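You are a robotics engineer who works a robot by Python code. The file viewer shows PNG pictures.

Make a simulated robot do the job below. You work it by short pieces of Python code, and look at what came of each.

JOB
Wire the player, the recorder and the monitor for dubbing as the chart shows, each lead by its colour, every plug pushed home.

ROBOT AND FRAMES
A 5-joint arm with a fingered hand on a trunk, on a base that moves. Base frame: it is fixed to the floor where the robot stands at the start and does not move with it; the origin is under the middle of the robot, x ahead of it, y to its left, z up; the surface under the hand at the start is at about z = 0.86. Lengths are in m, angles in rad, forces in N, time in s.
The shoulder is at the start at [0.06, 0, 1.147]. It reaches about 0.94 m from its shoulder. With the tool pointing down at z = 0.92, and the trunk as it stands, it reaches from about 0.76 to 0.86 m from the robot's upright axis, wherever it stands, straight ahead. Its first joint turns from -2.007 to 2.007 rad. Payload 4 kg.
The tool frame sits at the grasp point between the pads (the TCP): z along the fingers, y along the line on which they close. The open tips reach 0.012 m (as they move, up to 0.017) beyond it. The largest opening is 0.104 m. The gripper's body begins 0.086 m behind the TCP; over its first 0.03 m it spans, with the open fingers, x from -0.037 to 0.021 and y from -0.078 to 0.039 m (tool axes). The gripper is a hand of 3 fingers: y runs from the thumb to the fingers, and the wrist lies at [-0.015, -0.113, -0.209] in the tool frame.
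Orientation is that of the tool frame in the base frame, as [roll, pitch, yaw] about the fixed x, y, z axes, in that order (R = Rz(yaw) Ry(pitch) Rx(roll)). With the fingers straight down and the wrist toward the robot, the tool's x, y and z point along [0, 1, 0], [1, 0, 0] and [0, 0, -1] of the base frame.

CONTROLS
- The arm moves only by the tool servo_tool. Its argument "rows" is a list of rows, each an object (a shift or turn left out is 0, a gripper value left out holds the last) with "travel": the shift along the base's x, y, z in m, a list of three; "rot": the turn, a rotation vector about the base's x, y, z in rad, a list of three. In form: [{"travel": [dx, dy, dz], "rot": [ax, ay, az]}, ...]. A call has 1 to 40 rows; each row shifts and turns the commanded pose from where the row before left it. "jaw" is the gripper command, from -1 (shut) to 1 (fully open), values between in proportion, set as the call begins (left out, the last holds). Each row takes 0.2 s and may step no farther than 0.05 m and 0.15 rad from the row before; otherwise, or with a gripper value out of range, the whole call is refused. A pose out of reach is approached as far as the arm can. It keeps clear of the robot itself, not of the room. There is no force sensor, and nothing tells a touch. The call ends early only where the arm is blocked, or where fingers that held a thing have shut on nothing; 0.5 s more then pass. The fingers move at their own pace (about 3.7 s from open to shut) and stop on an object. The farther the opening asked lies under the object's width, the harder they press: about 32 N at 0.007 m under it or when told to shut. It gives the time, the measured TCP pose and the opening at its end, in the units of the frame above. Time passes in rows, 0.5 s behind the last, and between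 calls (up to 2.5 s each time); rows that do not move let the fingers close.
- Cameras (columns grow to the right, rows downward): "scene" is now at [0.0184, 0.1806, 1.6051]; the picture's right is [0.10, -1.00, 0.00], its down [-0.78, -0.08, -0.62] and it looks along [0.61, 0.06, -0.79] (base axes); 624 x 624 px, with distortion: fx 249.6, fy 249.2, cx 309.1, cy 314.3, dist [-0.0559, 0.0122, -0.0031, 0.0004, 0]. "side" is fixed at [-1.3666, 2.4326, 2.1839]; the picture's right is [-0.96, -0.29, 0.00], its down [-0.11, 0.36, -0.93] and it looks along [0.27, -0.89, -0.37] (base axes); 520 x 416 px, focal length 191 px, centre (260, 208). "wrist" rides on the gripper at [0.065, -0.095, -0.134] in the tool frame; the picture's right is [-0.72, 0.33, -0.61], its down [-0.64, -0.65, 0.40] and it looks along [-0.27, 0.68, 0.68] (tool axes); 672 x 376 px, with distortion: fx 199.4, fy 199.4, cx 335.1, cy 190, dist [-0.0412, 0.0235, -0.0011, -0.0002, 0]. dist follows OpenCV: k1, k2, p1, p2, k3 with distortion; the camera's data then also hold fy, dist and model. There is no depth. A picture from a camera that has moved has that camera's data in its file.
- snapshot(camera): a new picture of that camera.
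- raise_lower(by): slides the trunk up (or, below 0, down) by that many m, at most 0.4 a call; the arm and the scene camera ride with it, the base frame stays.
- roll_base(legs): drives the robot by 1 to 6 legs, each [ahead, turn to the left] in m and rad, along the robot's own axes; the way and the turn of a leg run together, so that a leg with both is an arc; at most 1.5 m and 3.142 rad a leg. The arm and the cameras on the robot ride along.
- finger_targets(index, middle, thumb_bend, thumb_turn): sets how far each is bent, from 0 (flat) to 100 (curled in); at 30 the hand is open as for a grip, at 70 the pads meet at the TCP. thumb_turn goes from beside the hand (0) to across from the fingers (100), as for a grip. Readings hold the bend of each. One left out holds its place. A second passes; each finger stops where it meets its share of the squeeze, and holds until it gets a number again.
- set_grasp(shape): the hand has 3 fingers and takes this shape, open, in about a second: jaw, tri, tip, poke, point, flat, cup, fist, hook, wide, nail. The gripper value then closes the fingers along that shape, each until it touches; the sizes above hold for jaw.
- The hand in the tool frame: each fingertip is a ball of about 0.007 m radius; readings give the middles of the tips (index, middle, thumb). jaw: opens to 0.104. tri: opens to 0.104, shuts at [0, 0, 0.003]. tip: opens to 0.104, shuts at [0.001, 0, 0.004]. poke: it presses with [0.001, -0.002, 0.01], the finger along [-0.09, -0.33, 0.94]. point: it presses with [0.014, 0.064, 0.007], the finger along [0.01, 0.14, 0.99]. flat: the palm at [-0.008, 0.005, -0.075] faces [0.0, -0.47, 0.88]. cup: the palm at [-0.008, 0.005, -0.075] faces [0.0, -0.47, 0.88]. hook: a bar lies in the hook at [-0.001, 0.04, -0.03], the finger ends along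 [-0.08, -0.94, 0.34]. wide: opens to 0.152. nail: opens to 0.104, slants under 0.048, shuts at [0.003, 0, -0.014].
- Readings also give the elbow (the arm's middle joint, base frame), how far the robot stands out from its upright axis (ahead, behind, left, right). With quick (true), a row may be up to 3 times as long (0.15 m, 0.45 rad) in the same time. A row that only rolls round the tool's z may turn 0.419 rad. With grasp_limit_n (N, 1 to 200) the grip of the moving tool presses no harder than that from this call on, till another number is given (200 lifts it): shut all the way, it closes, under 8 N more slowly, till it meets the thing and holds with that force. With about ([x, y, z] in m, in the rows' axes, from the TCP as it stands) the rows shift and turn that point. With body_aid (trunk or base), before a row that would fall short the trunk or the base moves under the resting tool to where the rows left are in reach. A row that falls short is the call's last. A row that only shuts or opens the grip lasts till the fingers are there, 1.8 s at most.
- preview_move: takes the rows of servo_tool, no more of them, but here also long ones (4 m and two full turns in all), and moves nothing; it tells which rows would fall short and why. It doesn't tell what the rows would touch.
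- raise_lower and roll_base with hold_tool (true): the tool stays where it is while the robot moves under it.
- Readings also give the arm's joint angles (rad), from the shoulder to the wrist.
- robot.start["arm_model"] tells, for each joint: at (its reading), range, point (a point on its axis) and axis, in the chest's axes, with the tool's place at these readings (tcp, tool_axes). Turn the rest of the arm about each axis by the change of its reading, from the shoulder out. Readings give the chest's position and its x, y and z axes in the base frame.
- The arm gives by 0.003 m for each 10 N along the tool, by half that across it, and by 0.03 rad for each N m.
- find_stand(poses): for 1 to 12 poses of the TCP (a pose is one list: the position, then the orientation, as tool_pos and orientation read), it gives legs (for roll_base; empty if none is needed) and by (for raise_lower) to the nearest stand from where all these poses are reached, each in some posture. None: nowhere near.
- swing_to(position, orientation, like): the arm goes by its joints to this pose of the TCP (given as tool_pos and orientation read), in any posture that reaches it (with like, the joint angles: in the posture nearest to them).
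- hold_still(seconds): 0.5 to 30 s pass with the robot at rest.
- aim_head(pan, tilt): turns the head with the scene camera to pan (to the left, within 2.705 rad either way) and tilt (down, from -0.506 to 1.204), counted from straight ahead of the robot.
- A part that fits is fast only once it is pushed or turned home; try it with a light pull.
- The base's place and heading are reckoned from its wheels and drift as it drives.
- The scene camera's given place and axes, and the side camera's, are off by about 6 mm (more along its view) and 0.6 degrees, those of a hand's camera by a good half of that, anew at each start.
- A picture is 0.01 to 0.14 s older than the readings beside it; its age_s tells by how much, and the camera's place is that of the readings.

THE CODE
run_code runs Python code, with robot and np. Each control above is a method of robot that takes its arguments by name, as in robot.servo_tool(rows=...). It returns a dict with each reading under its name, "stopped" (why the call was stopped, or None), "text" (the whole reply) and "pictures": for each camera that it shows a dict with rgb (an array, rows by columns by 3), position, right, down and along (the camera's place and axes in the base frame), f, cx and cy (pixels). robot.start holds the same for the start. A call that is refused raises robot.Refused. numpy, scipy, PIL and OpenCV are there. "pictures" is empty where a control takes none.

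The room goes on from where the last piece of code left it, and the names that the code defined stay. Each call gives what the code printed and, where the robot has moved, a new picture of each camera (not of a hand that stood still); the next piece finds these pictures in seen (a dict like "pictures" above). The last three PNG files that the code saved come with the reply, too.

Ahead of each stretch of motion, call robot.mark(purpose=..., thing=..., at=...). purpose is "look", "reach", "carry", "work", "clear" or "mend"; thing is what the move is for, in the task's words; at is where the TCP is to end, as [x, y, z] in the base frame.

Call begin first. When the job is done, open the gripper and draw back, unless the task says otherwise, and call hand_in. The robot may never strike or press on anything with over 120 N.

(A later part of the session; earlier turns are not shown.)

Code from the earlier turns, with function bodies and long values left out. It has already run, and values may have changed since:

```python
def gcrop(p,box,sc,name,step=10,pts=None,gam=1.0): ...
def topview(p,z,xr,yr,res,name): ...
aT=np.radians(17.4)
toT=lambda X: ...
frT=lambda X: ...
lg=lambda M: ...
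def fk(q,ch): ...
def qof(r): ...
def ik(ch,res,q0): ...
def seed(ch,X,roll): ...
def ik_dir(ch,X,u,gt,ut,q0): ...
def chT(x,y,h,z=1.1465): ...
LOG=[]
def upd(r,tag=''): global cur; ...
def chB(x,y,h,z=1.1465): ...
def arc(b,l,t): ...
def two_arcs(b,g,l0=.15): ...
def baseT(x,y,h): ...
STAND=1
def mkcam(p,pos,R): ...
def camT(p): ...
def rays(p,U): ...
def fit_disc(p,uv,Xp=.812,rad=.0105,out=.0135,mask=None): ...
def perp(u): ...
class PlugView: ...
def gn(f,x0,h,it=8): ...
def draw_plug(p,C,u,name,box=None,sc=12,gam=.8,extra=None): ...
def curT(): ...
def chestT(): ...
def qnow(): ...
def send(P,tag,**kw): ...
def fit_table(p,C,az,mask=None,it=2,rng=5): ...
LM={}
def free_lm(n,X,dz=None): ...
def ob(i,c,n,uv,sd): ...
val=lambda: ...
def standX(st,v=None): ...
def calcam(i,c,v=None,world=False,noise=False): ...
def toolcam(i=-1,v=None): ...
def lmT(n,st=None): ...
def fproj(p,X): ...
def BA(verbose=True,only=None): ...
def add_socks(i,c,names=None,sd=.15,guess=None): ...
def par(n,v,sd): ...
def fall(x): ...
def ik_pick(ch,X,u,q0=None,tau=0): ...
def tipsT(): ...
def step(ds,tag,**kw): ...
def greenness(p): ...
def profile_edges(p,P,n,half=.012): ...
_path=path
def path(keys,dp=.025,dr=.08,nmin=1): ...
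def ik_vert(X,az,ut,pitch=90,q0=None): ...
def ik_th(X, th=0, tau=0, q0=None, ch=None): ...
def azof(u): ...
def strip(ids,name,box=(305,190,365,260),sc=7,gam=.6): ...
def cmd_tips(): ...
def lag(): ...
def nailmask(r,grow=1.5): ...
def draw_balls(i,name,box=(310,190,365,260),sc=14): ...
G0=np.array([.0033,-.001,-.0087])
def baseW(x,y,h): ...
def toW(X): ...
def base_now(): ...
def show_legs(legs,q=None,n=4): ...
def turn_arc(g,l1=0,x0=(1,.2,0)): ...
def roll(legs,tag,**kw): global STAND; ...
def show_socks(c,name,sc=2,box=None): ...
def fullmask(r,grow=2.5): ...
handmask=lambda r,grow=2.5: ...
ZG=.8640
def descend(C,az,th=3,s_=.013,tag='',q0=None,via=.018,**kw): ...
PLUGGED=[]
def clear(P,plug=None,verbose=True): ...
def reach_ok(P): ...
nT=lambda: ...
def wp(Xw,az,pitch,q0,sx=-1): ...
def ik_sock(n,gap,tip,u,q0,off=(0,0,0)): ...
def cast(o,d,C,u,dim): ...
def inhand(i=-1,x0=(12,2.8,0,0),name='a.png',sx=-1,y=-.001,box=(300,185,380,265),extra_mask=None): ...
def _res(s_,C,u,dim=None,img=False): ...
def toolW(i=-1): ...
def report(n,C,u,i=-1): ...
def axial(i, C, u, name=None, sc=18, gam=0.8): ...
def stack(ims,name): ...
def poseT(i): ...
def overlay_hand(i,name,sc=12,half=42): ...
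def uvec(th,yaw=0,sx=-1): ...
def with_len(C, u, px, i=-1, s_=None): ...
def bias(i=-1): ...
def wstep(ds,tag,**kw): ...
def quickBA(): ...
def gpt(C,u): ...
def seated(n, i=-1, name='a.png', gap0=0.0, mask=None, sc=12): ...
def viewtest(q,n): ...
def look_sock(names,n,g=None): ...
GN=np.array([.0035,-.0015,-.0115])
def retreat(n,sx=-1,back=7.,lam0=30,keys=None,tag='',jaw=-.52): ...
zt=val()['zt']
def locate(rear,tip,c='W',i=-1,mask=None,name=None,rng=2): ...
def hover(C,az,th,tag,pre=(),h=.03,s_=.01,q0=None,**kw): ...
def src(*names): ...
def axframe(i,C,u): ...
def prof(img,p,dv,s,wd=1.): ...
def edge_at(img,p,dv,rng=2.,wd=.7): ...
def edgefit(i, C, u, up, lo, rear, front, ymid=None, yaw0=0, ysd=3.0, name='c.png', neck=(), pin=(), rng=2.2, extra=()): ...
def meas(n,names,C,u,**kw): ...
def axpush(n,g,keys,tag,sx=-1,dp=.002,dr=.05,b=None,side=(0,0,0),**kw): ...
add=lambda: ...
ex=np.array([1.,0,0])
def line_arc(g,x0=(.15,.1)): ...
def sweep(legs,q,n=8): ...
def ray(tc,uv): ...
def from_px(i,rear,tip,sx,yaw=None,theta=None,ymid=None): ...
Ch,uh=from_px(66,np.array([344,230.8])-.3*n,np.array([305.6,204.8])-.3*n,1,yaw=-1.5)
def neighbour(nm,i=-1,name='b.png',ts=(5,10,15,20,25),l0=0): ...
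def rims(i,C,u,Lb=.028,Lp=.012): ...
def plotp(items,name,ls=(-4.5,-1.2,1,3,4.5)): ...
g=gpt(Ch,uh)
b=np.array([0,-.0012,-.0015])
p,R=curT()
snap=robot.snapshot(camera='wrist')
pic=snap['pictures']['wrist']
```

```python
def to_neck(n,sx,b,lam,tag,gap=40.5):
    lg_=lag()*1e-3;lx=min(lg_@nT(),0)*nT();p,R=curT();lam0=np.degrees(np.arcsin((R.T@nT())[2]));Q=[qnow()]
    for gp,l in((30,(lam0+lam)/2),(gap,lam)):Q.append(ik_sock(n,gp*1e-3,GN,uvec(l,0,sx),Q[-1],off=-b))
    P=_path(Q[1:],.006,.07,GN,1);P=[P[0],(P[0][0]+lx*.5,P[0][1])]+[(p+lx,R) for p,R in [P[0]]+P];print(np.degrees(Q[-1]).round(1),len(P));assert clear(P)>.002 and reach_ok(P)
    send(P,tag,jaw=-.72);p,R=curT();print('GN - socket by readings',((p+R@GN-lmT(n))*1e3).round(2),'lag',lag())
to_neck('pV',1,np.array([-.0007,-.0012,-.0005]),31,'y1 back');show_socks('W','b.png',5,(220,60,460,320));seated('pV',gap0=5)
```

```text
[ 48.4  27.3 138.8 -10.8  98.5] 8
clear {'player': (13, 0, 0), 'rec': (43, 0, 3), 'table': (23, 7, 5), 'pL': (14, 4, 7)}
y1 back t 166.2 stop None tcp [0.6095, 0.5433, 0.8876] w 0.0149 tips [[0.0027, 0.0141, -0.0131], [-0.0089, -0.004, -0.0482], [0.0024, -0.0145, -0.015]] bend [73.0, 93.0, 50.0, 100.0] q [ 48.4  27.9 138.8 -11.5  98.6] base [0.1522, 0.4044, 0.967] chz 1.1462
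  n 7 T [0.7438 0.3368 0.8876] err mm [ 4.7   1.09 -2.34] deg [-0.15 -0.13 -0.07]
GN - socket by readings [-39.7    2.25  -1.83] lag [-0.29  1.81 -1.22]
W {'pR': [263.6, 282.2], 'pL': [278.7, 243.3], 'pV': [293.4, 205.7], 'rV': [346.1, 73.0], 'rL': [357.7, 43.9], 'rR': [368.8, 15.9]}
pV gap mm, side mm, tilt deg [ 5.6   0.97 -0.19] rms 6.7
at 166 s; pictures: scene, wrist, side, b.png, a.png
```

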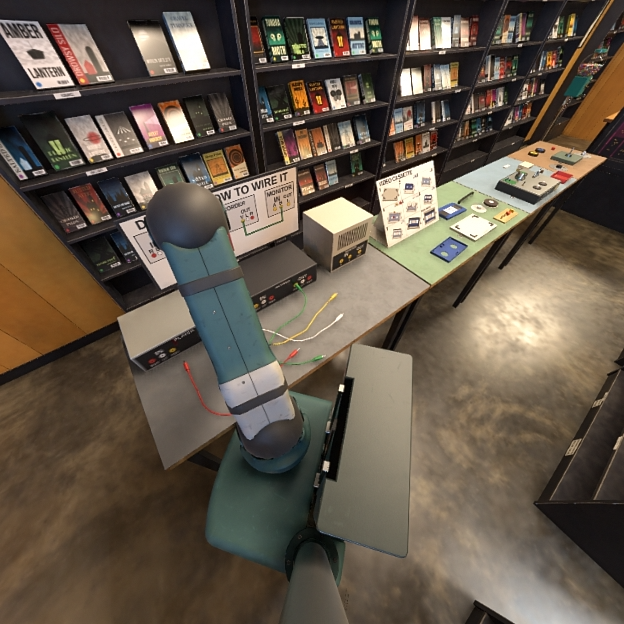

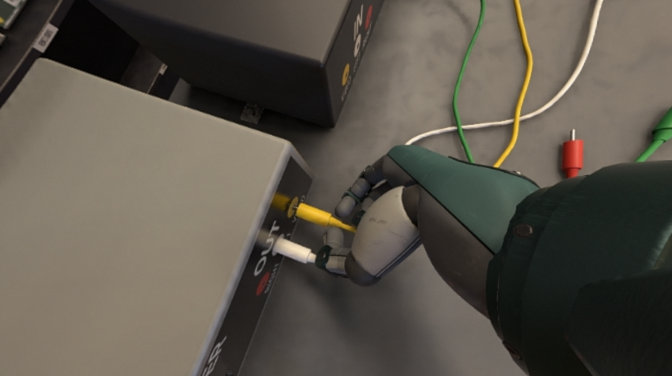

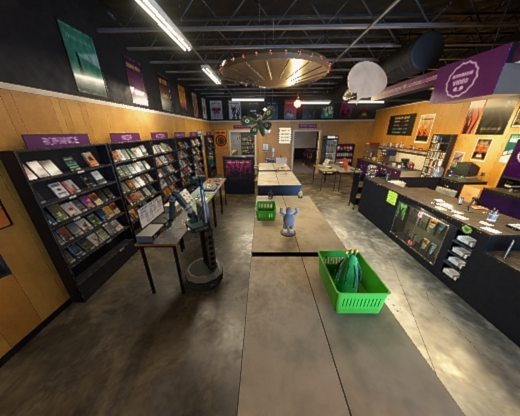

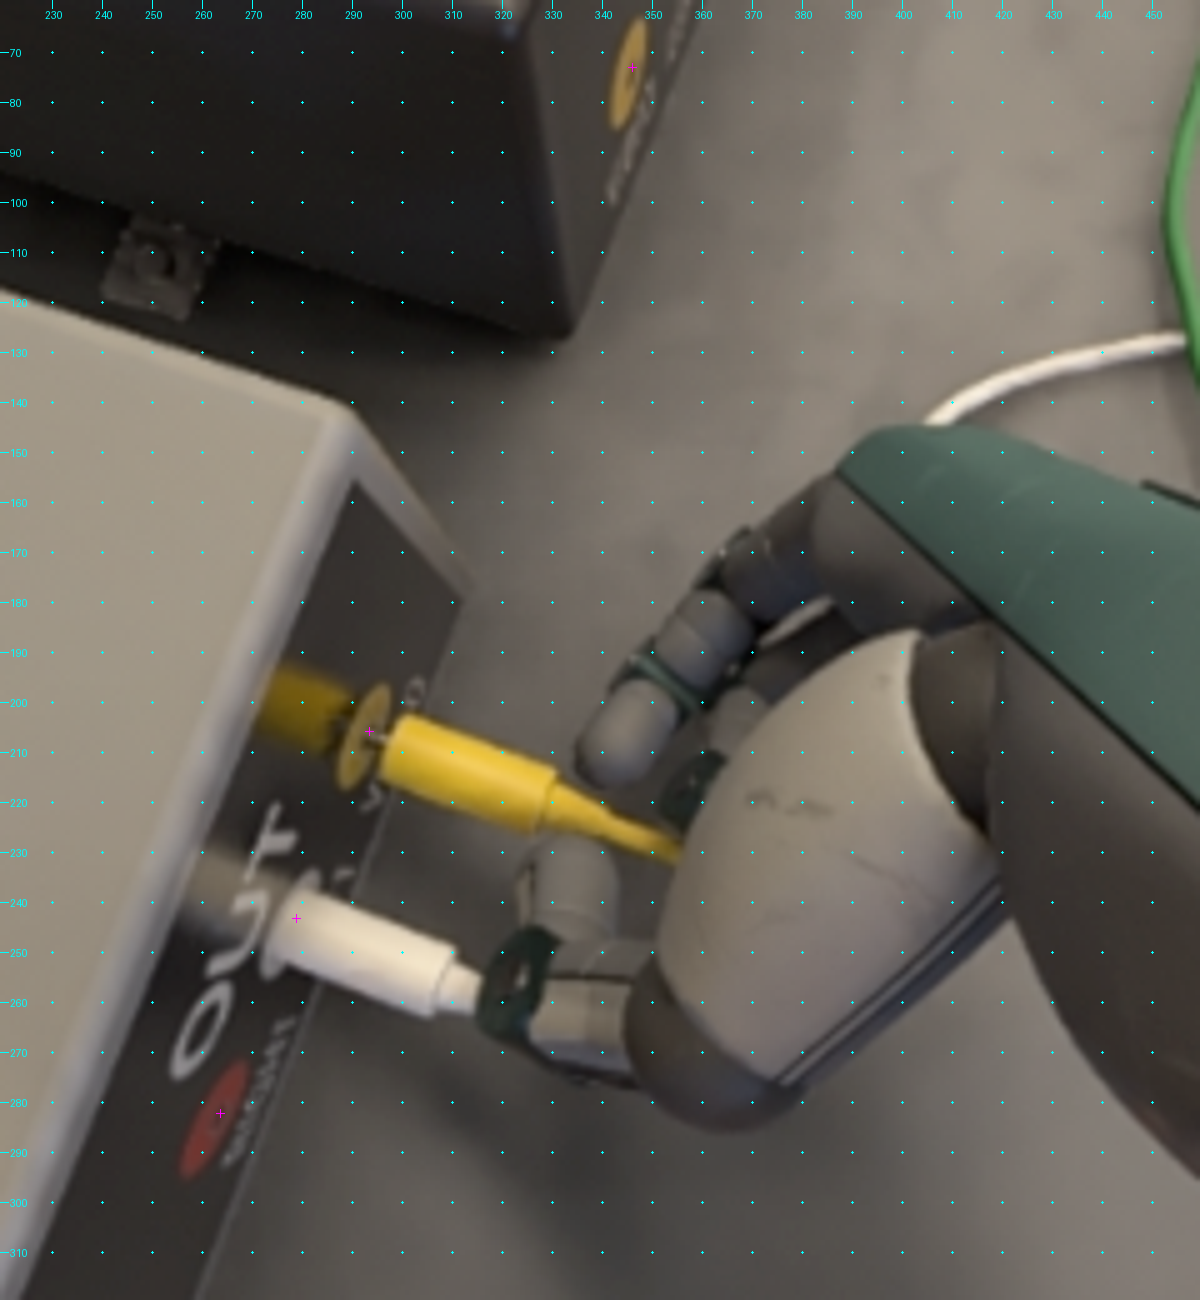

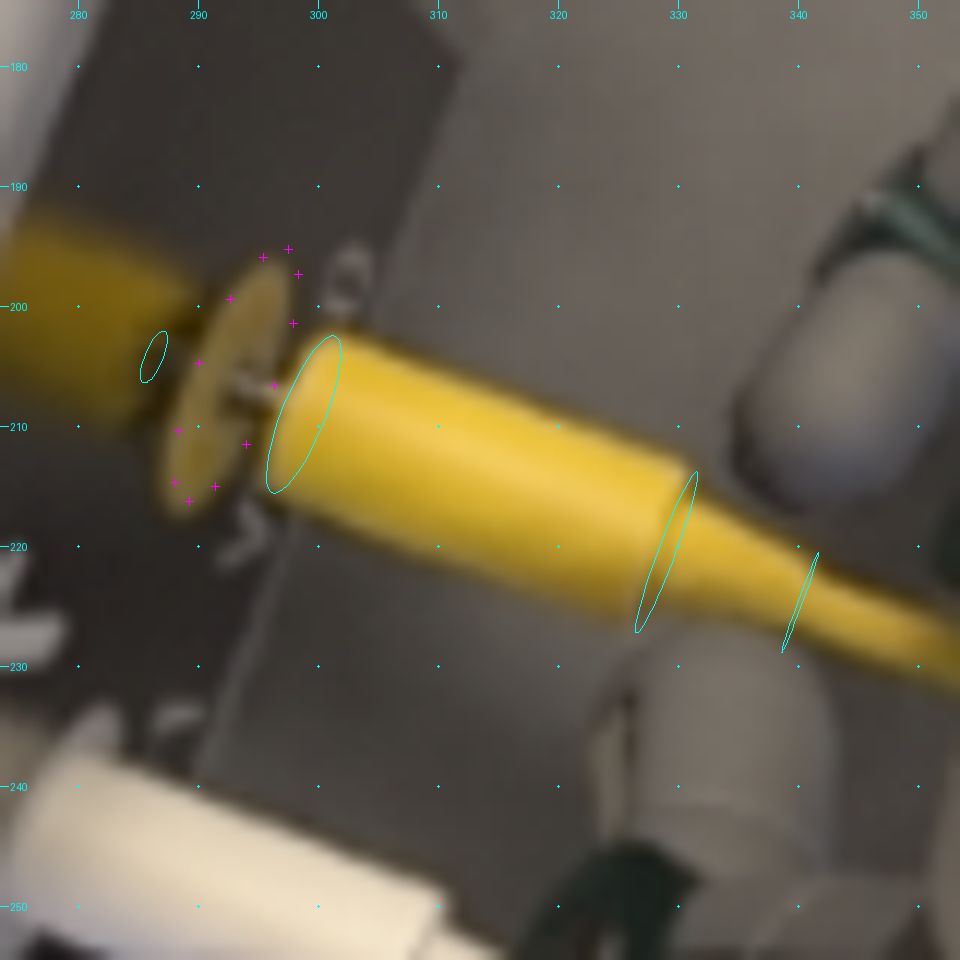

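```python
add_socks(-1,'W',['pR','rV','rL','rR'],.2);BA(0);d=look_sock([],'pV',GN);print(bias()*1e3)
c=np.clip(np.array([-40.5,0,0])-d,-2,2);print(c)
wstep([c,[0,0,0],[0,0,0]],'y1 neck',jaw=-1,grasp_limit_n=9)
d=look_sock(['pR','rV','rL'],'pV',GN);c=np.clip(-d*[0,1,1],-1.2,1.2)/2*.7
wstep([c+[2,0,0],c+[2,0,0],[2,0,0],[2,0,0],[2,0,0],[1.5,0,0],[1.5,0,0],[1.5,0,0]],'y1 press')
look_sock(['pR','rV','rL'],'pV',GN);seated('pV',gap0=1)
```

```text
grip - socket [-40.08   1.3   -1.66] lag [-0.29  1.81 -1.22]
[-0.136  -0.5328  0.2409]
[-0.4162 -1.3043  1.6643]
y1 neck t 167.3 stop None tcp [0.6092, 0.5411, 0.8901] w 0.0026 tips [[0.0042, 0.0059, -0.0142], [-0.0089, -0.004, -0.0482], [0.0028, -0.0122, -0.0162]] bend [76.0, 94.0, 50.0, 100.0] q [ 48.6  27.4 138.9 -11.   98.4] base [0.1522, 0.4044, 0.967] chz 1.1462
  T [0.7431 0.3351 0.8906] moved mm [-0.77 -1.62  3.  ] deg [-0.03 -0.   -0.06]
grip - socket [-40.92   0.15   0.89] lag [-0.72  1.45  0.12]
y1 press t 169.1 stop None tcp [0.6152, 0.5444, 0.8899] w 0.0019 tips [[0.0042, 0.0059, -0.0142], [-0.0069, -0.0018, -0.0589], [0.0023, -0.0114, -0.0156]] bend [76.0, 100.0, 50.0, 100.0] q [ 48.5  28.1 137.2  -9.7  98.7] base [0.1521, 0.4044, 0.967] chz 1.1466
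  T [0.7492 0.3338 0.8897] moved mm [ 6.17 -1.34 -0.91] deg [0.2  0.25 0.02]
grip - socket [-34.58  -0.37   0.36] lag [-8.63  0.19  0.16]
pV gap mm, side mm, tilt deg [-0.3  -0.26 -0.37] rms 6.7
at 169 s; pictures: scene, wrist, side, a.png
```

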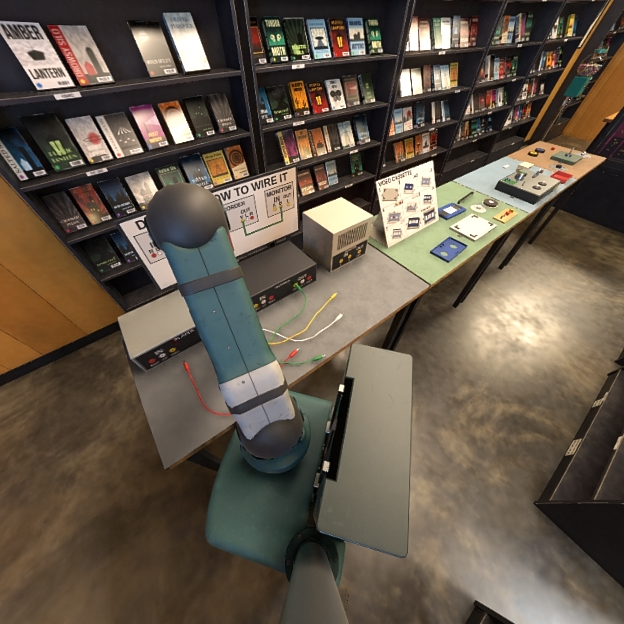

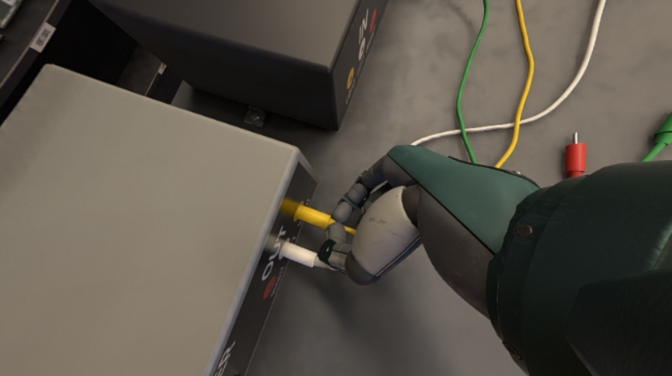

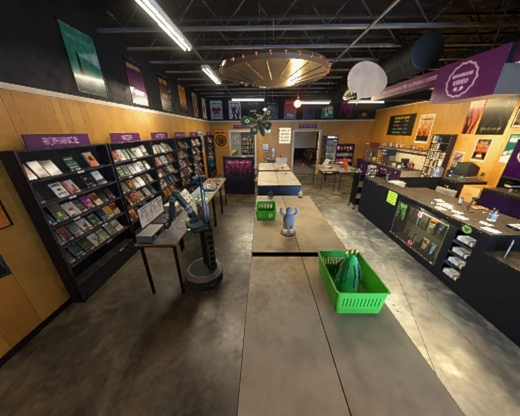

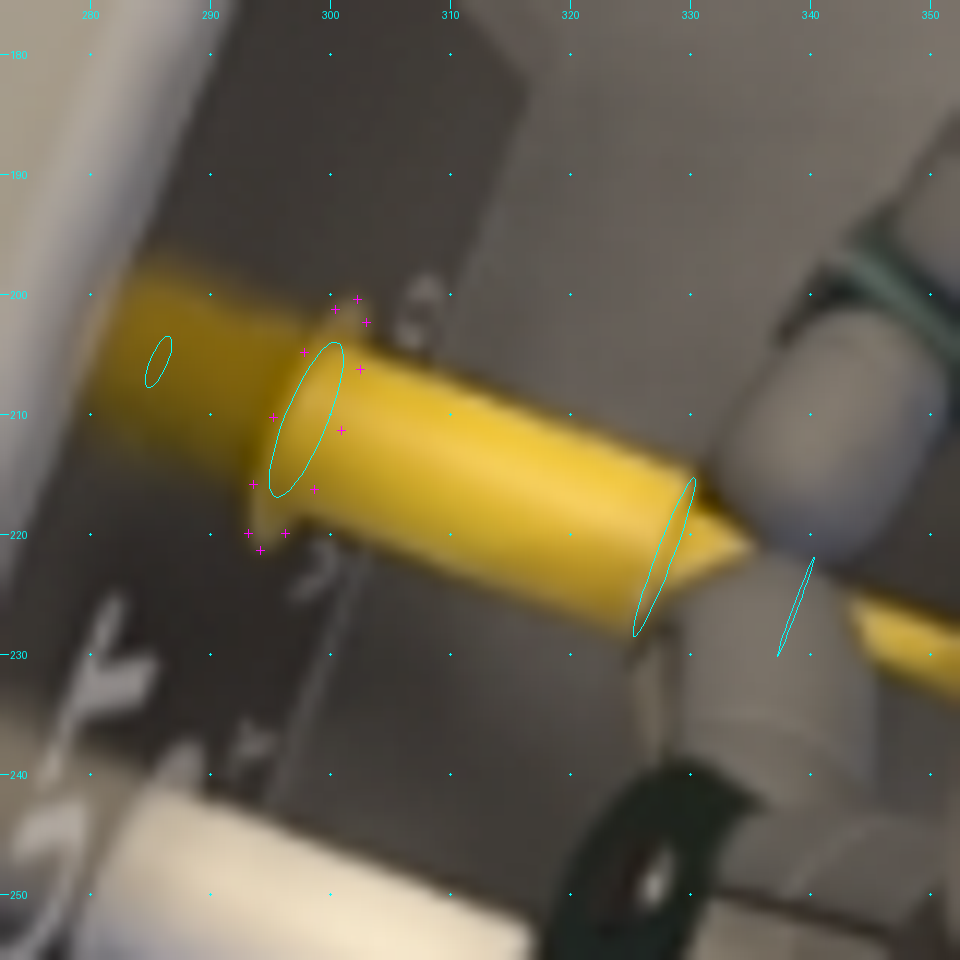

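```python
PLUGGED.append('pV')
topview(calcam(-1,'S',None,True,True),zt+.003,(.47,.85),(-.45,.6),.0008,'a.png')
topview(calcam(66,'W',None,True,True),zt+.003,(.47,.85),(-.2,.55),.0006,'b.png')
topview(calcam(-3,'W',None,True,True),zt+.003,(.47,.85),(-.2,.55),.0006,'c.png')
b0=base_now();bw=np.r_[toW(toT(np.r_[b0[:2],0]))[:2],b0[2]-aT+val()[f'st{STAND}a']];print(bw,np.degrees(bw[2]))
```

```text
[0.3024 0.3461 0.6656] 38.137355109705666
at 169 s; pictures: a.png, b.png, c.png
```

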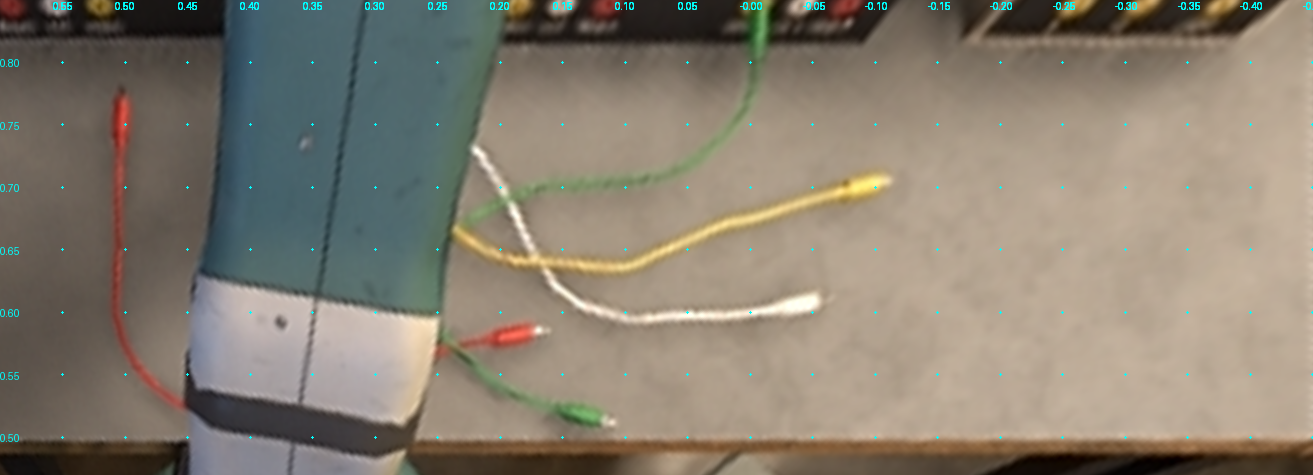

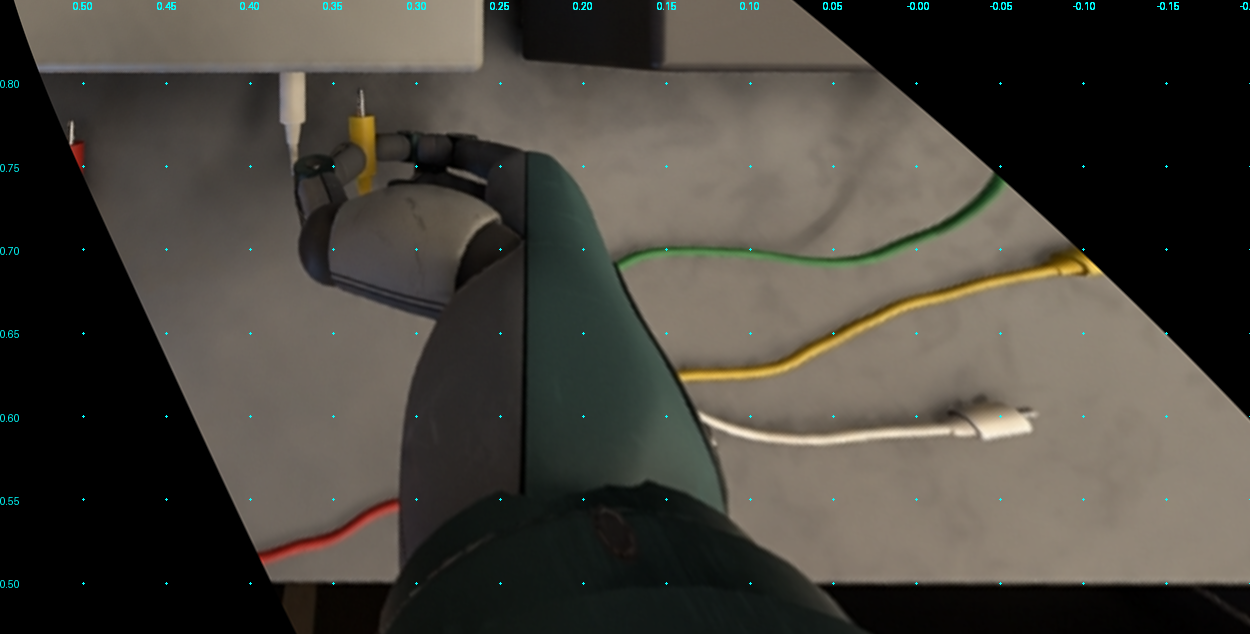

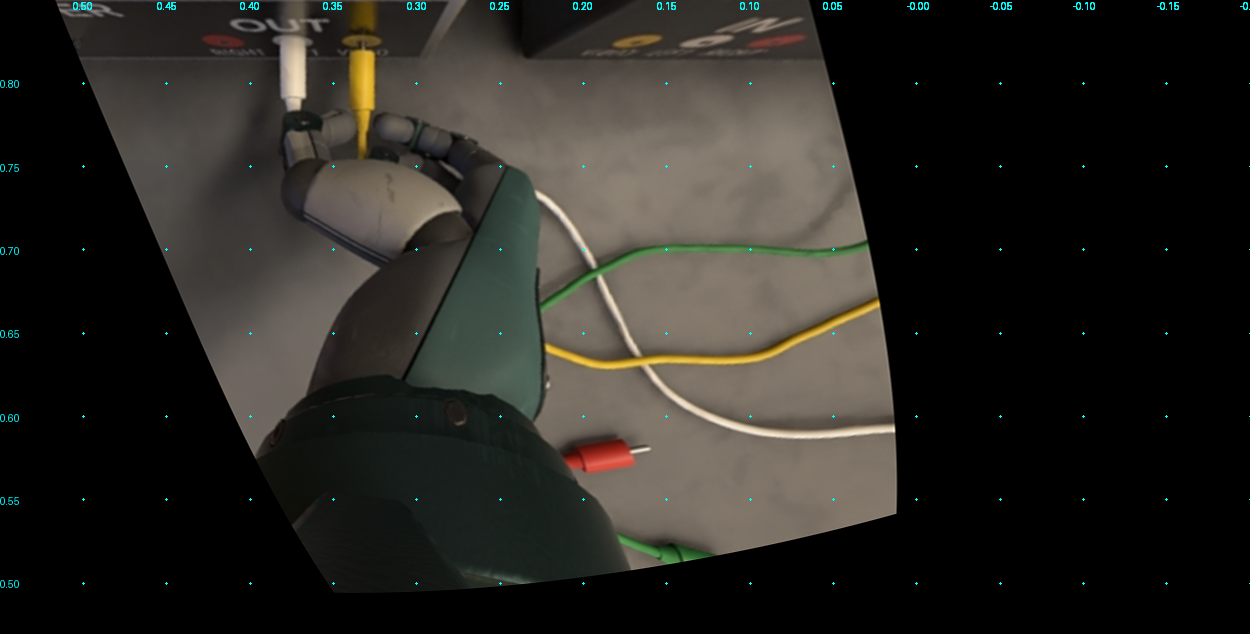

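```python
def clearW(P,plugged,plug=None):
    global PLUGGED
    keep=PLUGGED;PLUGGED=plugged;Q,t=standX(STAND)
    try:return clear([(Q.T@(p-t),Q.T@R) for p,R in P],plug)
    finally:PLUGGED=keep
def ik_over(X,ch,roll=170.,tau=-.01):
    s=seed(ch,X,np.radians(roll));s[3]=1.3
    return ik(ch,lambda p,R:np.r_[p+R@G0-X,.3*(R[2,0]-np.sin(np.radians((180-roll)*.6))),.3*(R[2,1]+np.sin(tau))],s)
def test(x,y,h):
    ch=chT(x,y,h);print('== stand',x,y,h,'leg',round(np.hypot(.508-x,-.402-y),3))
    for nm,X,th in(('g2',[.52,.143],10),('y2',[.70,-.085],8)):
        q,er=ik_th(np.r_[X,ZG],th,-.01,ch=ch);print(nm,np.degrees(q).round(0),round(er,4),'line',round(azof(-fk(q,ch)[1][:,0])))
    for nm,X in(('w2',[.602,-.03]),('r2',[.578,.19])):
        q,er=ik_over(np.r_[X,ZG],ch);print(nm,np.degrees(q).round(0),round(er,4),'line',round(azof(fk(q,ch)[1][:,0])))
    for n,sx,ls,pl in(('mB',-1,((.027,14),(.027,18),(.019,24),(.03,30)),[]),('rV',-1,((.027,9),(.03,34)),[]),('rL',1,((.027,6),(.019,20),(.03,28)),['rV'])):
        S=LM[n](val())
        for gap,lam in ls:
            q,er=ik_dir(ch,S-ex*gap,ex,GN,uvec(lam,0,sx),seed(ch,S,1.57*sx));print(' ',n,lam,np.degrees(q).round(0),round(er,4),'ytilt',np.degrees(np.arcsin(fk(q,ch)[1][2,1])).round(1),end=' ');clearW([fk(q,ch)],pl)
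test(.16,.13,78);test(.15,-.07,82);test(.19,.02,-60)
```

```text
== stand 0.16 0.13 78 leg 0.636
g2 [ 87.  32. 147. -36. -16.] 0.0177 line -86
y2 [106.  46. 104.  -9. -13.] 0.0 line -108
w2 [103.  59.  75.  82. 172.] 0.0566 line -109
r2 [ 76.  50.  96.  71. 172.] 0.0566 line -81
  mB 14 [ 112.   86.   12.   66. -134.] 0.0146 ytilt -46.5 clear {'mon': (10, 0, 5), 'table': (22, 0, 1)}
  mB 18 [ 112.   84.   18.   61. -136.] 0.0097 ytilt -48.3 clear {'mon': (4, 0, 5), 'table': (21, 0, 1)}
  mB 24 [ 112.   74.   38.   45. -141.] 0.0061 ytilt -52.9 clear {'mon': (0, 0, 5), 'table': (17, 0, 2)}
  mB 30 [ 112.   67.   55.   29. -147.] 0.0135 ytilt -58.0 clear {'mon': (9, 0, 5), 'table': (13, 0, 2)}
  rV 9 [ 74.  55.  73.  45. -92.] 0.0 ytilt -36.9 clear {'player': (35, 0, 11), 'rec': (7, 0, 5), 'table': (26, 0, 1)}
  rV 34 [  74.   45.   96.   12. -108.] 0.0 ytilt -40.3 clear {'player': (52, 0, 11), 'rec': (18, 0, 5), 'table': (23, 0, 1)}
  rL 6 [83. 51. 80. 44. 88.] 0.0 ytilt -36.7 clear {'rec': (14, 0, 16), 'table': (26, 0, 1), 'rV': (15, 0, 7)}
  rL 20 [83. 47. 91. 26. 97.] 0.0 ytilt -37.3 clear {'rec': (12, 0, 0), 'table': (25, 0, 5), 'rV': (14, 0, 7)}
  rL 28 [ 83.  44.  99.  14. 103.] 0.0 ytilt -38.6 clear {'rec': (23, 0, 0), 'table': (23, 0, 5), 'rV': (15, 0, 7)}
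== stand 0.15 -0.07 82 leg 0.488
g2 [ 60.  32. 143. -34. -16.] 0.0 line -56
y2 [ 91.  42. 114. -15. -13.] 0.0 line -89
w2 [ 83.  54.  86.  77. 172.] 0.0566 line -84
r2 [ 55.  57.  80.  80. 172.] 0.0566 line -56
  mB 14 [ 102.   62.   60.   47. -119.] 0.0 ytilt -42.0 clear {'mon': (7, 0, 21), 'table': (24, 0, 1)}
  mB 18 [ 102.   59.   65.   40. -122.] 0.0 ytilt -43.8 clear {'mon': (9, 0, 5), 'table': (23, 0, 1)}
  mB 24 [ 102.   58.   70.   32. -126.] 0.0 ytilt -46.7 clear {'mon': (3, 0, 5), 'table': (21, 0, 1)}
  mB 30 [ 102.   54.   80.   22. -131.] 0.0 ytilt -50.3 clear {'mon': (16, 0, 5), 'table': (18, 0, 2)}
  rV 9 [ 62.  65.  52.  55. -75.] 0.0 ytilt -34.7 clear {'player': (37, 0, 11), 'rec': (7, 0, 12), 'table': (27, 0, 1)}
  rV 34 [ 61.  51.  83.  17. -89.] 0.0 ytilt -31.3 clear {'player': (56, 0, 11), 'rec': (18, 0, 5), 'table': (26, 0, 1)}
  rL 6 [ 69.  56.  72.  48. 107.] 0.0 ytilt -38.3 clear {'rec': (14, 0, 16), 'table': (26, 0, 1), 'rV': (15, 0, 7)}
  rL 20 [ 68.  51.  83.  29. 117.] 0.0 ytilt -42.7 clear {'rec': (12, 0, 0), 'table': (23, 0, 5), 'rV': (15, 0, 7)}
  rL 28 [ 68.  48.  92.  17. 123.] 0.0 ytilt -46.4 clear {'rec': (23, 0, 0), 'table': (19, 0, 5), 'rV': (17, 0, 7)}
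== stand 0.19 0.02 -60 leg 0.528
g2 [-89.  32. 147. -36. -16.] 0.0204 line -48
y2 [-52.  37. 127. -22. -13.] 0.0 line -87
w2 [-62.  47. 101.  68. 172.] 0.0566 line -81
r2 [-94.  51.  92.  73. 172.] 0.0566 line -50
  mB 14 [ -40.   51.   82.   36. -119.] 0.0 ytilt -42.0 clear {'mon': (7, 0, 21), 'table': (24, 0, 1)}
  mB 18 [ -40.   49.   86.   30. -122.] 0.0 ytilt -43.8 clear {'mon': (9, 0, 5), 'table': (23, 0, 1)}
  mB 24 [ -40.   48.   89.   22. -126.] 0.0 ytilt -46.7 clear {'mon': (3, 0, 5), 'table': (21, 0, 1)}
  mB 30 [ -40.   45.   97.   13. -132.] 0.0 ytilt -50.4 clear {'mon': (16, 0, 5), 'table': (18, 0, 2)}
  rV 9 [-84.  55.  71.  45. -71.] 0.0 ytilt -34.1 clear {'player': (37, 0, 11), 'rec': (6, 0, 12), 'table': (27, 0, 1)}
  rV 34 [-85.  45.  97.   9. -84.] 0.0 ytilt -29.0 clear {'player': (57, 0, 11), 'rec': (18, 0, 5), 'table': (27, 0, 1)}
  rL 6 [-77.  48.  88.  40. 111.] 0.0 ytilt -38.6 clear {'rec': (14, 0, 16), 'table': (26, 0, 1), 'rV': (15, 0, 7)}
  rL 20 [-77.  44.  97.  22. 120.] 0.0 ytilt -43.8 clear {'rec': (12, 0, 0), 'table': (22, 0, 5), 'rV': (16, 0, 7)}
  rL 28 [-78.  42. 105.   9. 127.] 0.0 ytilt -48.0 clear {'rec': (23, 0, 0), 'table': (19, 0, 5), 'rV': (17, 0, 7)}
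at 169 s; pictures: none, as the robot has not moved
```

```python
w=calcam(-1,'S',None,True,True)
b0=base_now();legs=[[-.262,float(np.radians(-66-38.1))]];c=arc(b0,*legs[0]);bt=toW(toT(np.r_[c[:2],0]));print(bt)
ch=chT(bt[0],bt[1],-66);qr,er=ik_th(np.array([.535,.125,.975]),8,-.01,ch=ch);print(np.degrees(qr),er)
p,R=curT();X=p+R@G0;lx=lag()[0]*1e-3*nT()
qa,_=ik_dir(chestT(),X-R[:,2]*.012+[-.004,0,.016],nT(),G0,uvec(28,0,1),qnow())
qb=qa*.8+qr*.2;qb,_=ik(chestT(),lambda p,R:np.r_[p+R@G0-lmT([.765,.41,.97]),.1*lg(R@fk(qb,chestT())[1].T)],qb)
qm=(qb+qr)/2
P=path([qa,qb,qm,qr],dp=.04,dr=.12);print(len(P),clear(P));P=[(P[0][0]-lx,P[0][1]),(P[0][0]-lx*.4,P[0][1])]+[P[0]]*2+P;print(reach_ok(P))
print(np.array([toW(p+R@G0) for p,R in P]));show_legs(legs,qr,6);sweep(legs,qr)
def maxrow(P):return max(np.linalg.norm(b[0]-a[0]) for a,b in zip(P,P[1:])),max(np.linalg.norm(lg(b[1]@a[1].T)) for a,b in zip(P,P[1:]))
print(maxrow(P))
```

```text
[0.0817 0.4008 0.    ]
[-37.4394  19.2027 128.4994  -5.9972 -12.979 ] 1.9111827233900295e-09
clear {'player': (28, 0, 0), 'rec': (58, 0, 3), 'table': (23, 0, 5), 'pL': (17, 0, 7), 'pV': (0, 0, 7)}
34 -0.0002167251687897713
True
[[0.7894 0.332  0.8977]
 [0.7842 0.332  0.8977]
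 [0.7808 0.332  0.8977]
 [0.7808 0.332  0.8977]
 [0.7808 0.332  0.8977]
 [0.7731 0.3262 0.9139]
 [0.7697 0.3273 0.9279]
 [0.7688 0.3333 0.9363]
 [0.7683 0.3411 0.9432]
 [0.7679 0.3502 0.9496]
 [0.7675 0.3606 0.9555]
 [0.7671 0.3725 0.961 ]
 [0.7665 0.3861 0.9658]
 [0.7657 0.4016 0.9693]
 [0.7641 0.4193 0.9701]
 [0.7611 0.4407 0.9703]
 [0.7566 0.4654 0.9705]
 [0.7506 0.4928 0.9706]
 [0.7431 0.5224 0.9707]
 [0.7343 0.5535 0.9708]
 [0.7241 0.5852 0.9709]
 [0.7127 0.6167 0.971 ]
 [0.7002 0.6466 0.9711]
 [0.6868 0.6737 0.9713]
 [0.6719 0.6977 0.9715]
 [0.6547 0.7197 0.9718]
 [0.6361 0.7396 0.9722]
 [0.6168 0.7575 0.9725]
 [0.5975 0.7734 0.9729]
 [0.5785 0.7874 0.9732]
 [0.5604 0.7996 0.9736]
 [0.5432 0.8103 0.9739]
 [0.5272 0.8197 0.9742]
 [0.5122 0.8279 0.9744]
 [0.4981 0.8351 0.9747]
 [0.4849 0.8416 0.9749]
 [0.4721 0.8475 0.9752]
 [0.4595 0.8531 0.9754]]
base [0.265 0.325] 21 leg 0.766 0.371 tcp [0.57  0.761 0.967] wrist [0.515 0.659 1.175]
base [0.222 0.316] 3 leg 0.772 0.407 tcp [0.644 0.641 0.967] wrist [0.56  0.56  1.175]
base [0.179 0.32 ] -14 leg 0.793 0.436 tcp [0.678 0.505 0.967] wrist [0.575 0.452 1.175]
base [0.139 0.336] -31 leg 0.826 0.457 tcp [0.671 0.364 0.967] wrist [0.556 0.345 1.175]
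base [0.105 0.364] -49 leg 0.866 0.469 tcp [0.621 0.232 0.967] wrist [0.506 0.248 1.175]
base [0.082 0.401] -66 leg 0.909 0.473 tcp [0.535 0.121 0.967] wrist [0.43  0.17  1.175]
clear {}
(np.float64(0.03298036045416471), np.float64(0.1488374661860858))
at 169 s; pictures: scene, wrist, side
```

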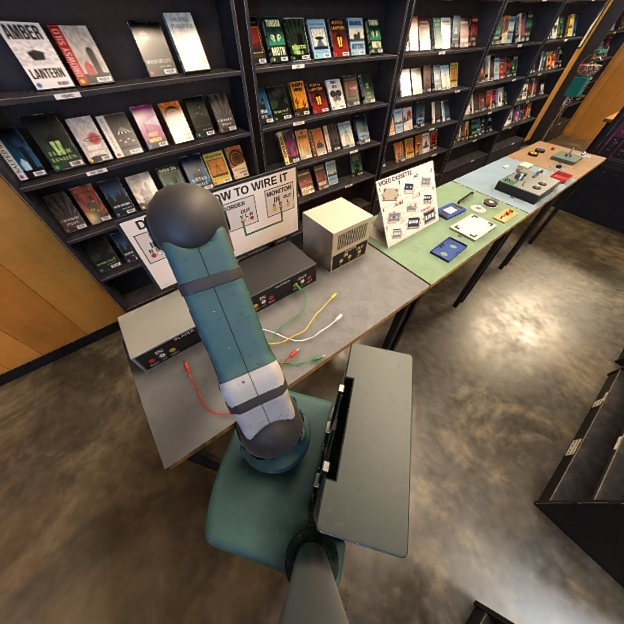

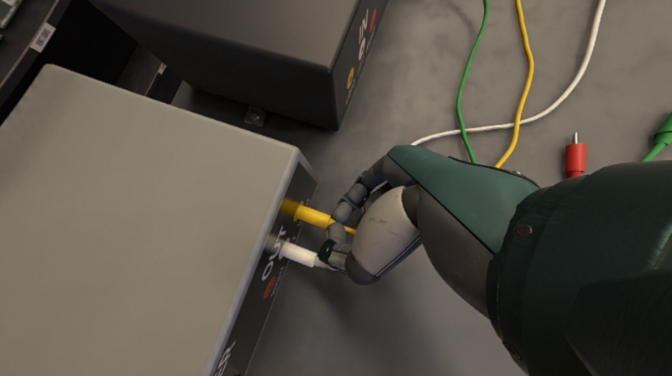

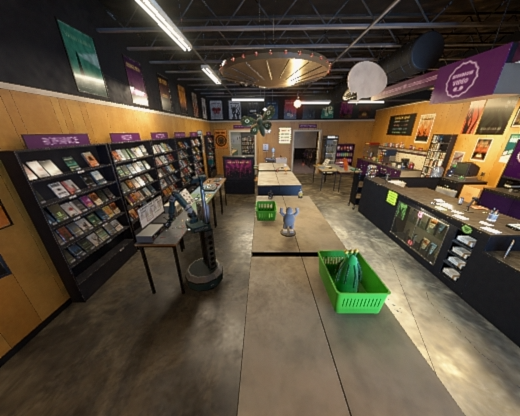

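```python
for i in(1,2,20,21,22,23):
    r=LOG[i]['r'];print(i,LOG[i]['tag'],r['time'],r['stopped'],r['robot x, y, heading'],np.degrees(r['joint angles']).round(0),r['tool_pos']);
print(LOG[21]['r']['text'][:600]);print(LOG[23]['r']['text'][:600])
```

```text
1 swing 9.2 None [-0.0009, -0.0011, 0.002] [-79.  35.   0.  99.   0.  -1. -47.] [0.197, 0.6448, 1.0]
2 rollA 12.6 None [0.2877, -0.0821, -0.125] [-79.  35.   0.  99.   0.  -1. -47.] [0.5603, 0.5295, 1.001]
20 r2 release 44.4 None [0.2877, -0.0821, -0.125] [-73.  34.   0. 106.   0.  38.  37.] [0.5031, 0.3509, 0.9263]
21 roll M1 64.7 None [0.2492, -0.1055, 2.239] [74. 39.  0. 97.  0. 43. 22.] [0.4789, 0.3606, 0.9251]
22 w1 hover0 66.9 None [0.2493, -0.1056, 2.239] [ 96.  32.   0. 120.   0.  -8.  -5.] [0.6467, 0.2347, 0.9131]
23 roll M1b 68.9 None [0.1475, 0.1374, 1.667] [ 96.  32.   0. 120.   0.  -8.  -5.] [0.6681, 0.2061, 0.914]
time: 64.7
tool_pos: [0.4789, 0.3606, 0.9251]
orientation: [-2.525, -0.01, 2.129]
gripper_width: 0.0273
shape: nail
bend: [71.0, 93.0, 50.0, 100.0]
fingertips: [[0.0019, 0.0205, -0.0141], [-0.0082, -0.0039, -0.0473], [0.0018, -0.0211, -0.0151]]
joint angles: [1.293, 0.677, 0.0, 1.686, 0.0, 0.747, 0.389]
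elbow: [0.3526, 0.1359, 1.3896]
trunk travel left (down, up): [-0.66, 0.33]
robot x, y, heading: [0.2492, -0.1055, 2.239]
stands out: [0.304, 0.286, 0.326, 0.556]
chest position: [0.2464, -0.1067, 1.1474]
chest axes: [[-0.6193, 0.7851, -0.0001], [-0.7851, -0.6193, 0.0002], [0.0, 0.0002, 1.0]]
h
time: 68.9
tool_pos: [0.6681, 0.2061, 0.914]
orientation: [-3.138, 0.048, 1.628]
gripper_width: 0.0273
shape: nail
bend: [71.0, 93.0, 50.0, 100.0]
fingertips: [[0.0019, 0.0205, -0.0141], [-0.0082, -0.0039, -0.0473], [0.0018, -0.0211, -0.0151]]
joint angles: [1.672, 0.552, 0.0, 2.087, 0.0, -0.143, -0.08]
elbow: [0.3515, 0.1944, 1.4166]
trunk travel left (down, up): [-0.66, 0.33]
robot x, y, heading: [0.1475, 0.1374, 1.667]
stands out: [0.286, 0.286, 0.326, 0.588]
chest position: [0.1475, 0.1364, 1.1467]
chest axes: [[-0.0945, 0.9955, 0.0007], [-0.9955, -0.0945, 0.0001], [0.0001, -0.0007, 1.0]]
at 169 s; pictures: none, as the robot has not moved
```

```python
P=path([qa,qb,qm,qr],dp=.04,dr=.117);P=[(P[0][0]-lx,P[0][1]),(P[0][0]-lx*.4,P[0][1])]+[P[0]]*2+P;print(len(P),maxrow(P))
robot.mark(purpose='clear',thing='yellow plug in player OUT VIDEO',at=frT(P[-1][0]).tolist())
send(P,'y1 clear',jaw=-.5,grasp_limit_n=20)
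assert LOG[-1]['r']['stopped'] is None
robot.mark(purpose='reach',thing='green lead, second plug',at=frT(lmT([.52,.143,.856])).tolist())
roll(legs,'roll M2')
upd(robot.aim_head(pan=1.0,tilt=LOG[-1]['r']['head pan, tilt'][1]),'head')
show_socks('W','a.png');show_socks('S','b.png')
```

```text
39 (np.float64(0.03205884132356256), np.float64(0.14422474873401744))
y1 clear t 177.2 stop None tcp [0.1578, 0.9404, 0.9664] w 0.0266 tips [[0.0021, 0.0199, -0.0133], [-0.0088, -0.0038, -0.0478], [0.0014, -0.0205, -0.015]] bend [71.0, 93.0, 50.0, 100.0] q [-37.4  19.2 128.4  -5.6 -13. ] base [0.1522, 0.4044, 0.967] chz 1.1469
  n 38 T [0.4323 0.8491 0.9665] err mm [ 1.48 -1.86 -0.78] deg [-0.22  0.2   0.16]
roll M2 t 181.9 stop None tcp [0.4392, 0.2416, 0.9677] w 0.0266 tips [[0.0021, 0.0199, -0.0133], [-0.0088, -0.0038, -0.0478], [0.0014, -0.0205, -0.015]] bend [71.0, 93.0, 50.0, 100.0] q [-37.5  19.2 128.4  -5.5 -12.8] base [-0.0753, 0.3959, -0.889] chz 1.1469
head t 184.4 stop None tcp [0.439, 0.2415, 0.9679] w 0.0266 tips [[0.0021, 0.0199, -0.0133], [-0.0088, -0.0038, -0.0478], [0.0014, -0.0205, -0.015]] bend [71.0, 93.0, 50.0, 100.0] q [-37.5  19.2 128.4  -5.5 -12.8] base [-0.0753, 0.3959, -0.889] chz 1.1469
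W {'rV': [275.9, 47.8], 'rL': [293.2, 63.9], 'rR': [308.7, 78.2], 'oV': [350.5, 117.1], 'oL': [360.7, 126.6], 'oR': [369.9, 135.3], 'mA': [407.4, 170.6], 'mB': [415.7, 178.4], 'mO': [424.6, 186.9]}
S {'pR': [309.1, 321.6], 'pL': [318.5, 320.0], 'pV': [327.7, 318.4], 'iR': [257.4, 330.3], 'iL': [267.2, 328.6], 'iV': [276.9, 327.0], 'rV': [363.7, 312.3], 'rL': [372.5, 310.8], 'rR': [381.2, 309.3], 'oV': [409.6, 304.4], 'oL': [417.8, 303.0], 'oR': [425.9, 301.6], 'mA': [466.0, 294.5], 'mB': [476.9, 292.6], 'mO': [489.7, 290.3]}
at 184 s; pictures: scene, wrist, side, a.png, b.png
```

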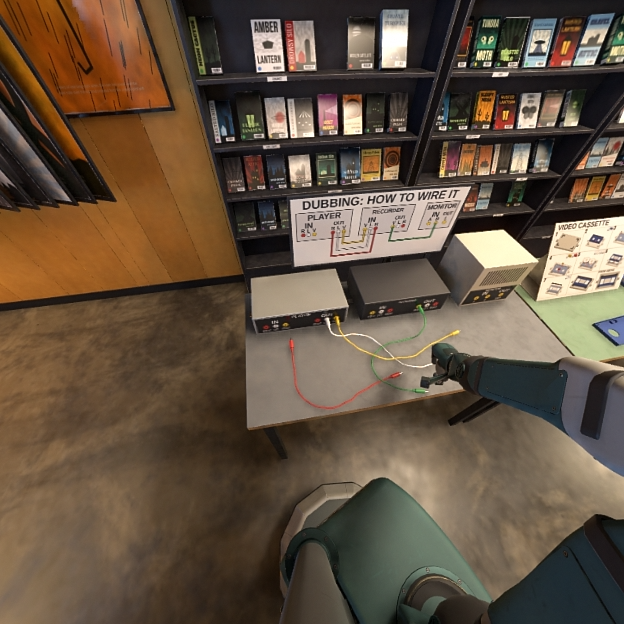

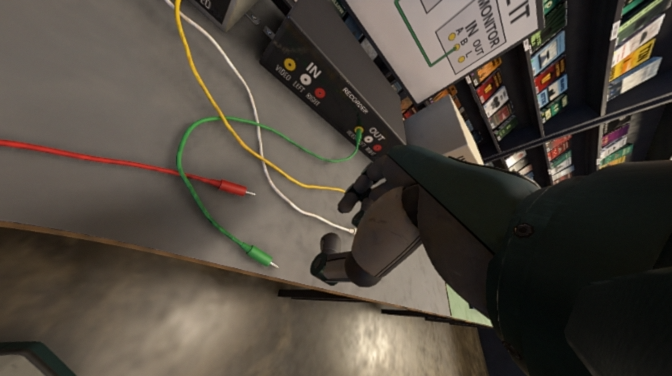

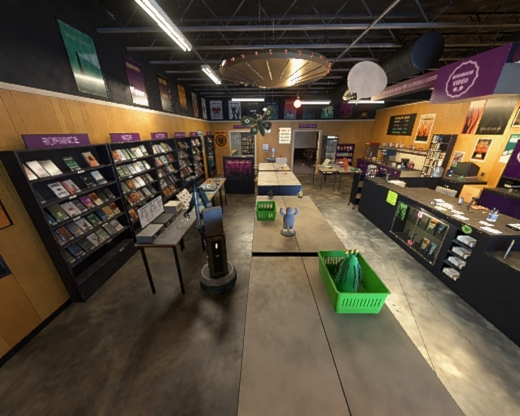

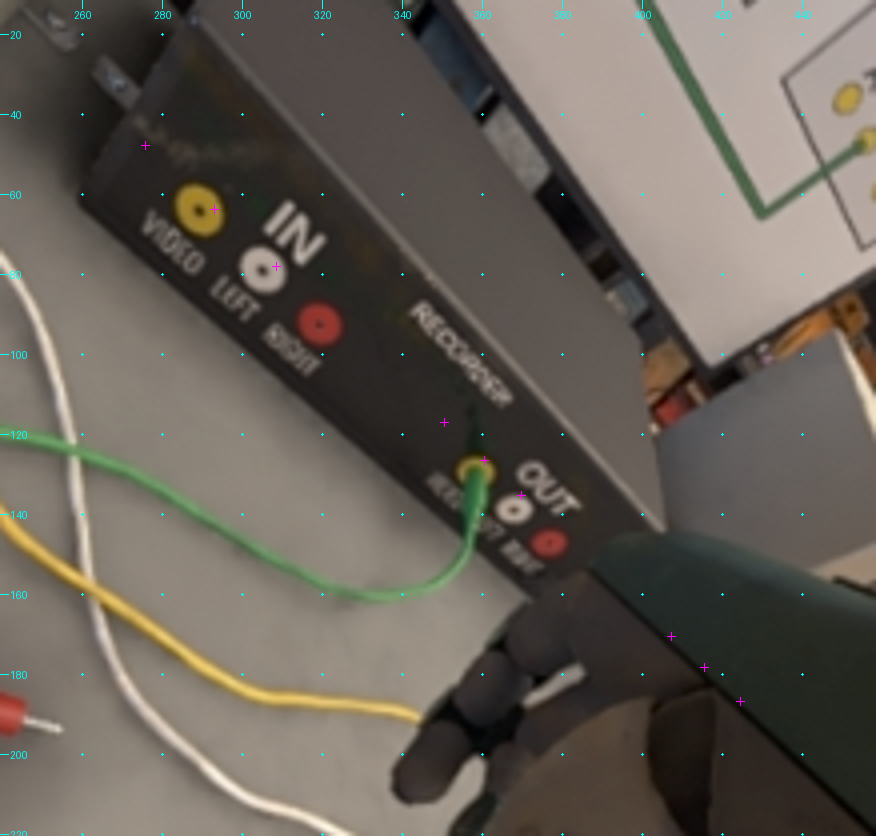

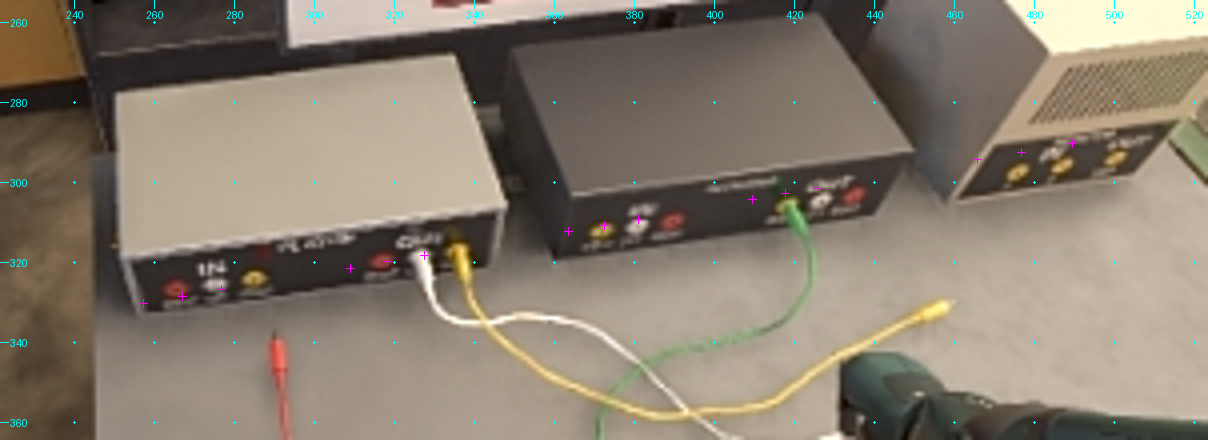

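```python
add_socks(-1,'W',['rV','rL','rR','oL','oR'],.2,dict(rV=(289.2,64),rL=(305,78.8),rR=(319.5,92.5),oL=(368,138.7),oR=(376.8,147)))
add_socks(-1,'S',['iR','iL','iV','pR','rV','rL','rR','oL','oR','mA','mB','mO'],.25,dict(iR=(265.5,326.7),iL=(275.3,325.5),iV=(285,324),pR=(317,319.5),rV=(372,312),rL=(380.7,310.8),rR=(389.4,309.5),oL=(426.5,304.4),oR=(435,303.2),mA=(476,297.3),mB=(487,295.7),mO=(500.3,294)))
BA(1)
def whereB():
    b0=base_now();bw=np.r_[toW(toT(np.r_[b0[:2],0]))[:2],np.degrees(b0[2]-aT+val()[f'st{STAND}a'])];print('base W',bw.round(3));return bw
whereB()
C,az=locate([251,251],[278,267],name='a.png',rng=3);print(toW(C),az-azof(nT()))
Cr,azr=locate([222,184.5],[255,193.6],name='b.png',rng=3);Cr2,azr2=toW(Cr),azr-azof(nT());print(Cr2,azr2)
topview(calcam(-1,'W',None,True,True),zt+.002,(.47,.85),(-.15,.45),.0005,'c.png')
```

```text
note 77 S iL [275.3 325.5] [275.4 325.6] [ 8.56  0.32 12.1 ]
  note 77 S iV [285 324] [285.  324.2] [ 9.75  0.3  11.95]
  note 77 S rV [372 312] [371.9 312.2] [9.27 0.3  8.85]
  note 77 S rL [380.7 310.8] [380.9 311.1] [ 9.99  0.45 13.93]
  note 77 S oL [426.5 304.4] [426.8 304.6] [ 9.47  0.48 12.15]
77 W {'rV': [-0.0, -0.2], 'rL': [0.0, -0.1], 'rR': [0.1, -0.0], 'oL': [0.1, 0.1], 'oR': [0.1, 0.1]}
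77 S {'iR': [-0.0, 0.0], 'iL': [-0.0, 0.0], 'iV': [0.0, 0.1], 'pR': [0.1, 0.1], 'rV': [0.1, 0.1], 'rL': [-0.0, -0.0], 'rR': [-0.0, 0.1], 'oL': [-0.0, 0.1], 'oR': [-0.1, 0.0], 'mA': [0.0, -0.1], 'mB': [0.0, -0.0], 'mO': [-0.1, -0.0]}
tips [[1.2, 0.6], [-0.4, 0.4], [1.3, -1.0], [0.4, 0.4], [1.6, 0.3], [1.0, 1.4], [0.3, 1.6], [1.0, 1.5], [1.7, 1.6]]
cost 541.1 560 | dW0 0.4±0.2, wW0 5.5±0.6, dW1 0.6±0.2, wW1 -2.4±0.6, dW2 -6.3±0.2, wW2 9.3±0.4, zt 859.3±0.8, zs 899.8±0.2, dXr 0.1±0.2, dXm 0.5±0.4, sp 34.0±0.0, YrL 162.8±0.1, YoL -19.1±0.1, dXf 1.1±0.7, st5x 39.1±0.6, st5y 30.6±0.4, st5a 39.0±1.3
base W [  0.082   0.402 -66.092]
hand-picked [0.4768 0.1249 0.8653] 0.0388 -105.3
plug [0.4781 0.128  0.8653] -105.6 [0.0416 0.0418 0.0777] 4.71
[0.5202 0.1481 0.8653] -103.35867528129153
hand-picked [0.5385 0.1786 0.8653] 0.0388 -81.1
plug [0.5379 0.181  0.8653] -81.4 [0.0461 0.0424 0.0801] 4.51
[0.5779 0.2034 0.8653] -79.20255344550449
at 184 s; pictures: a.png, b.png, c.png
```

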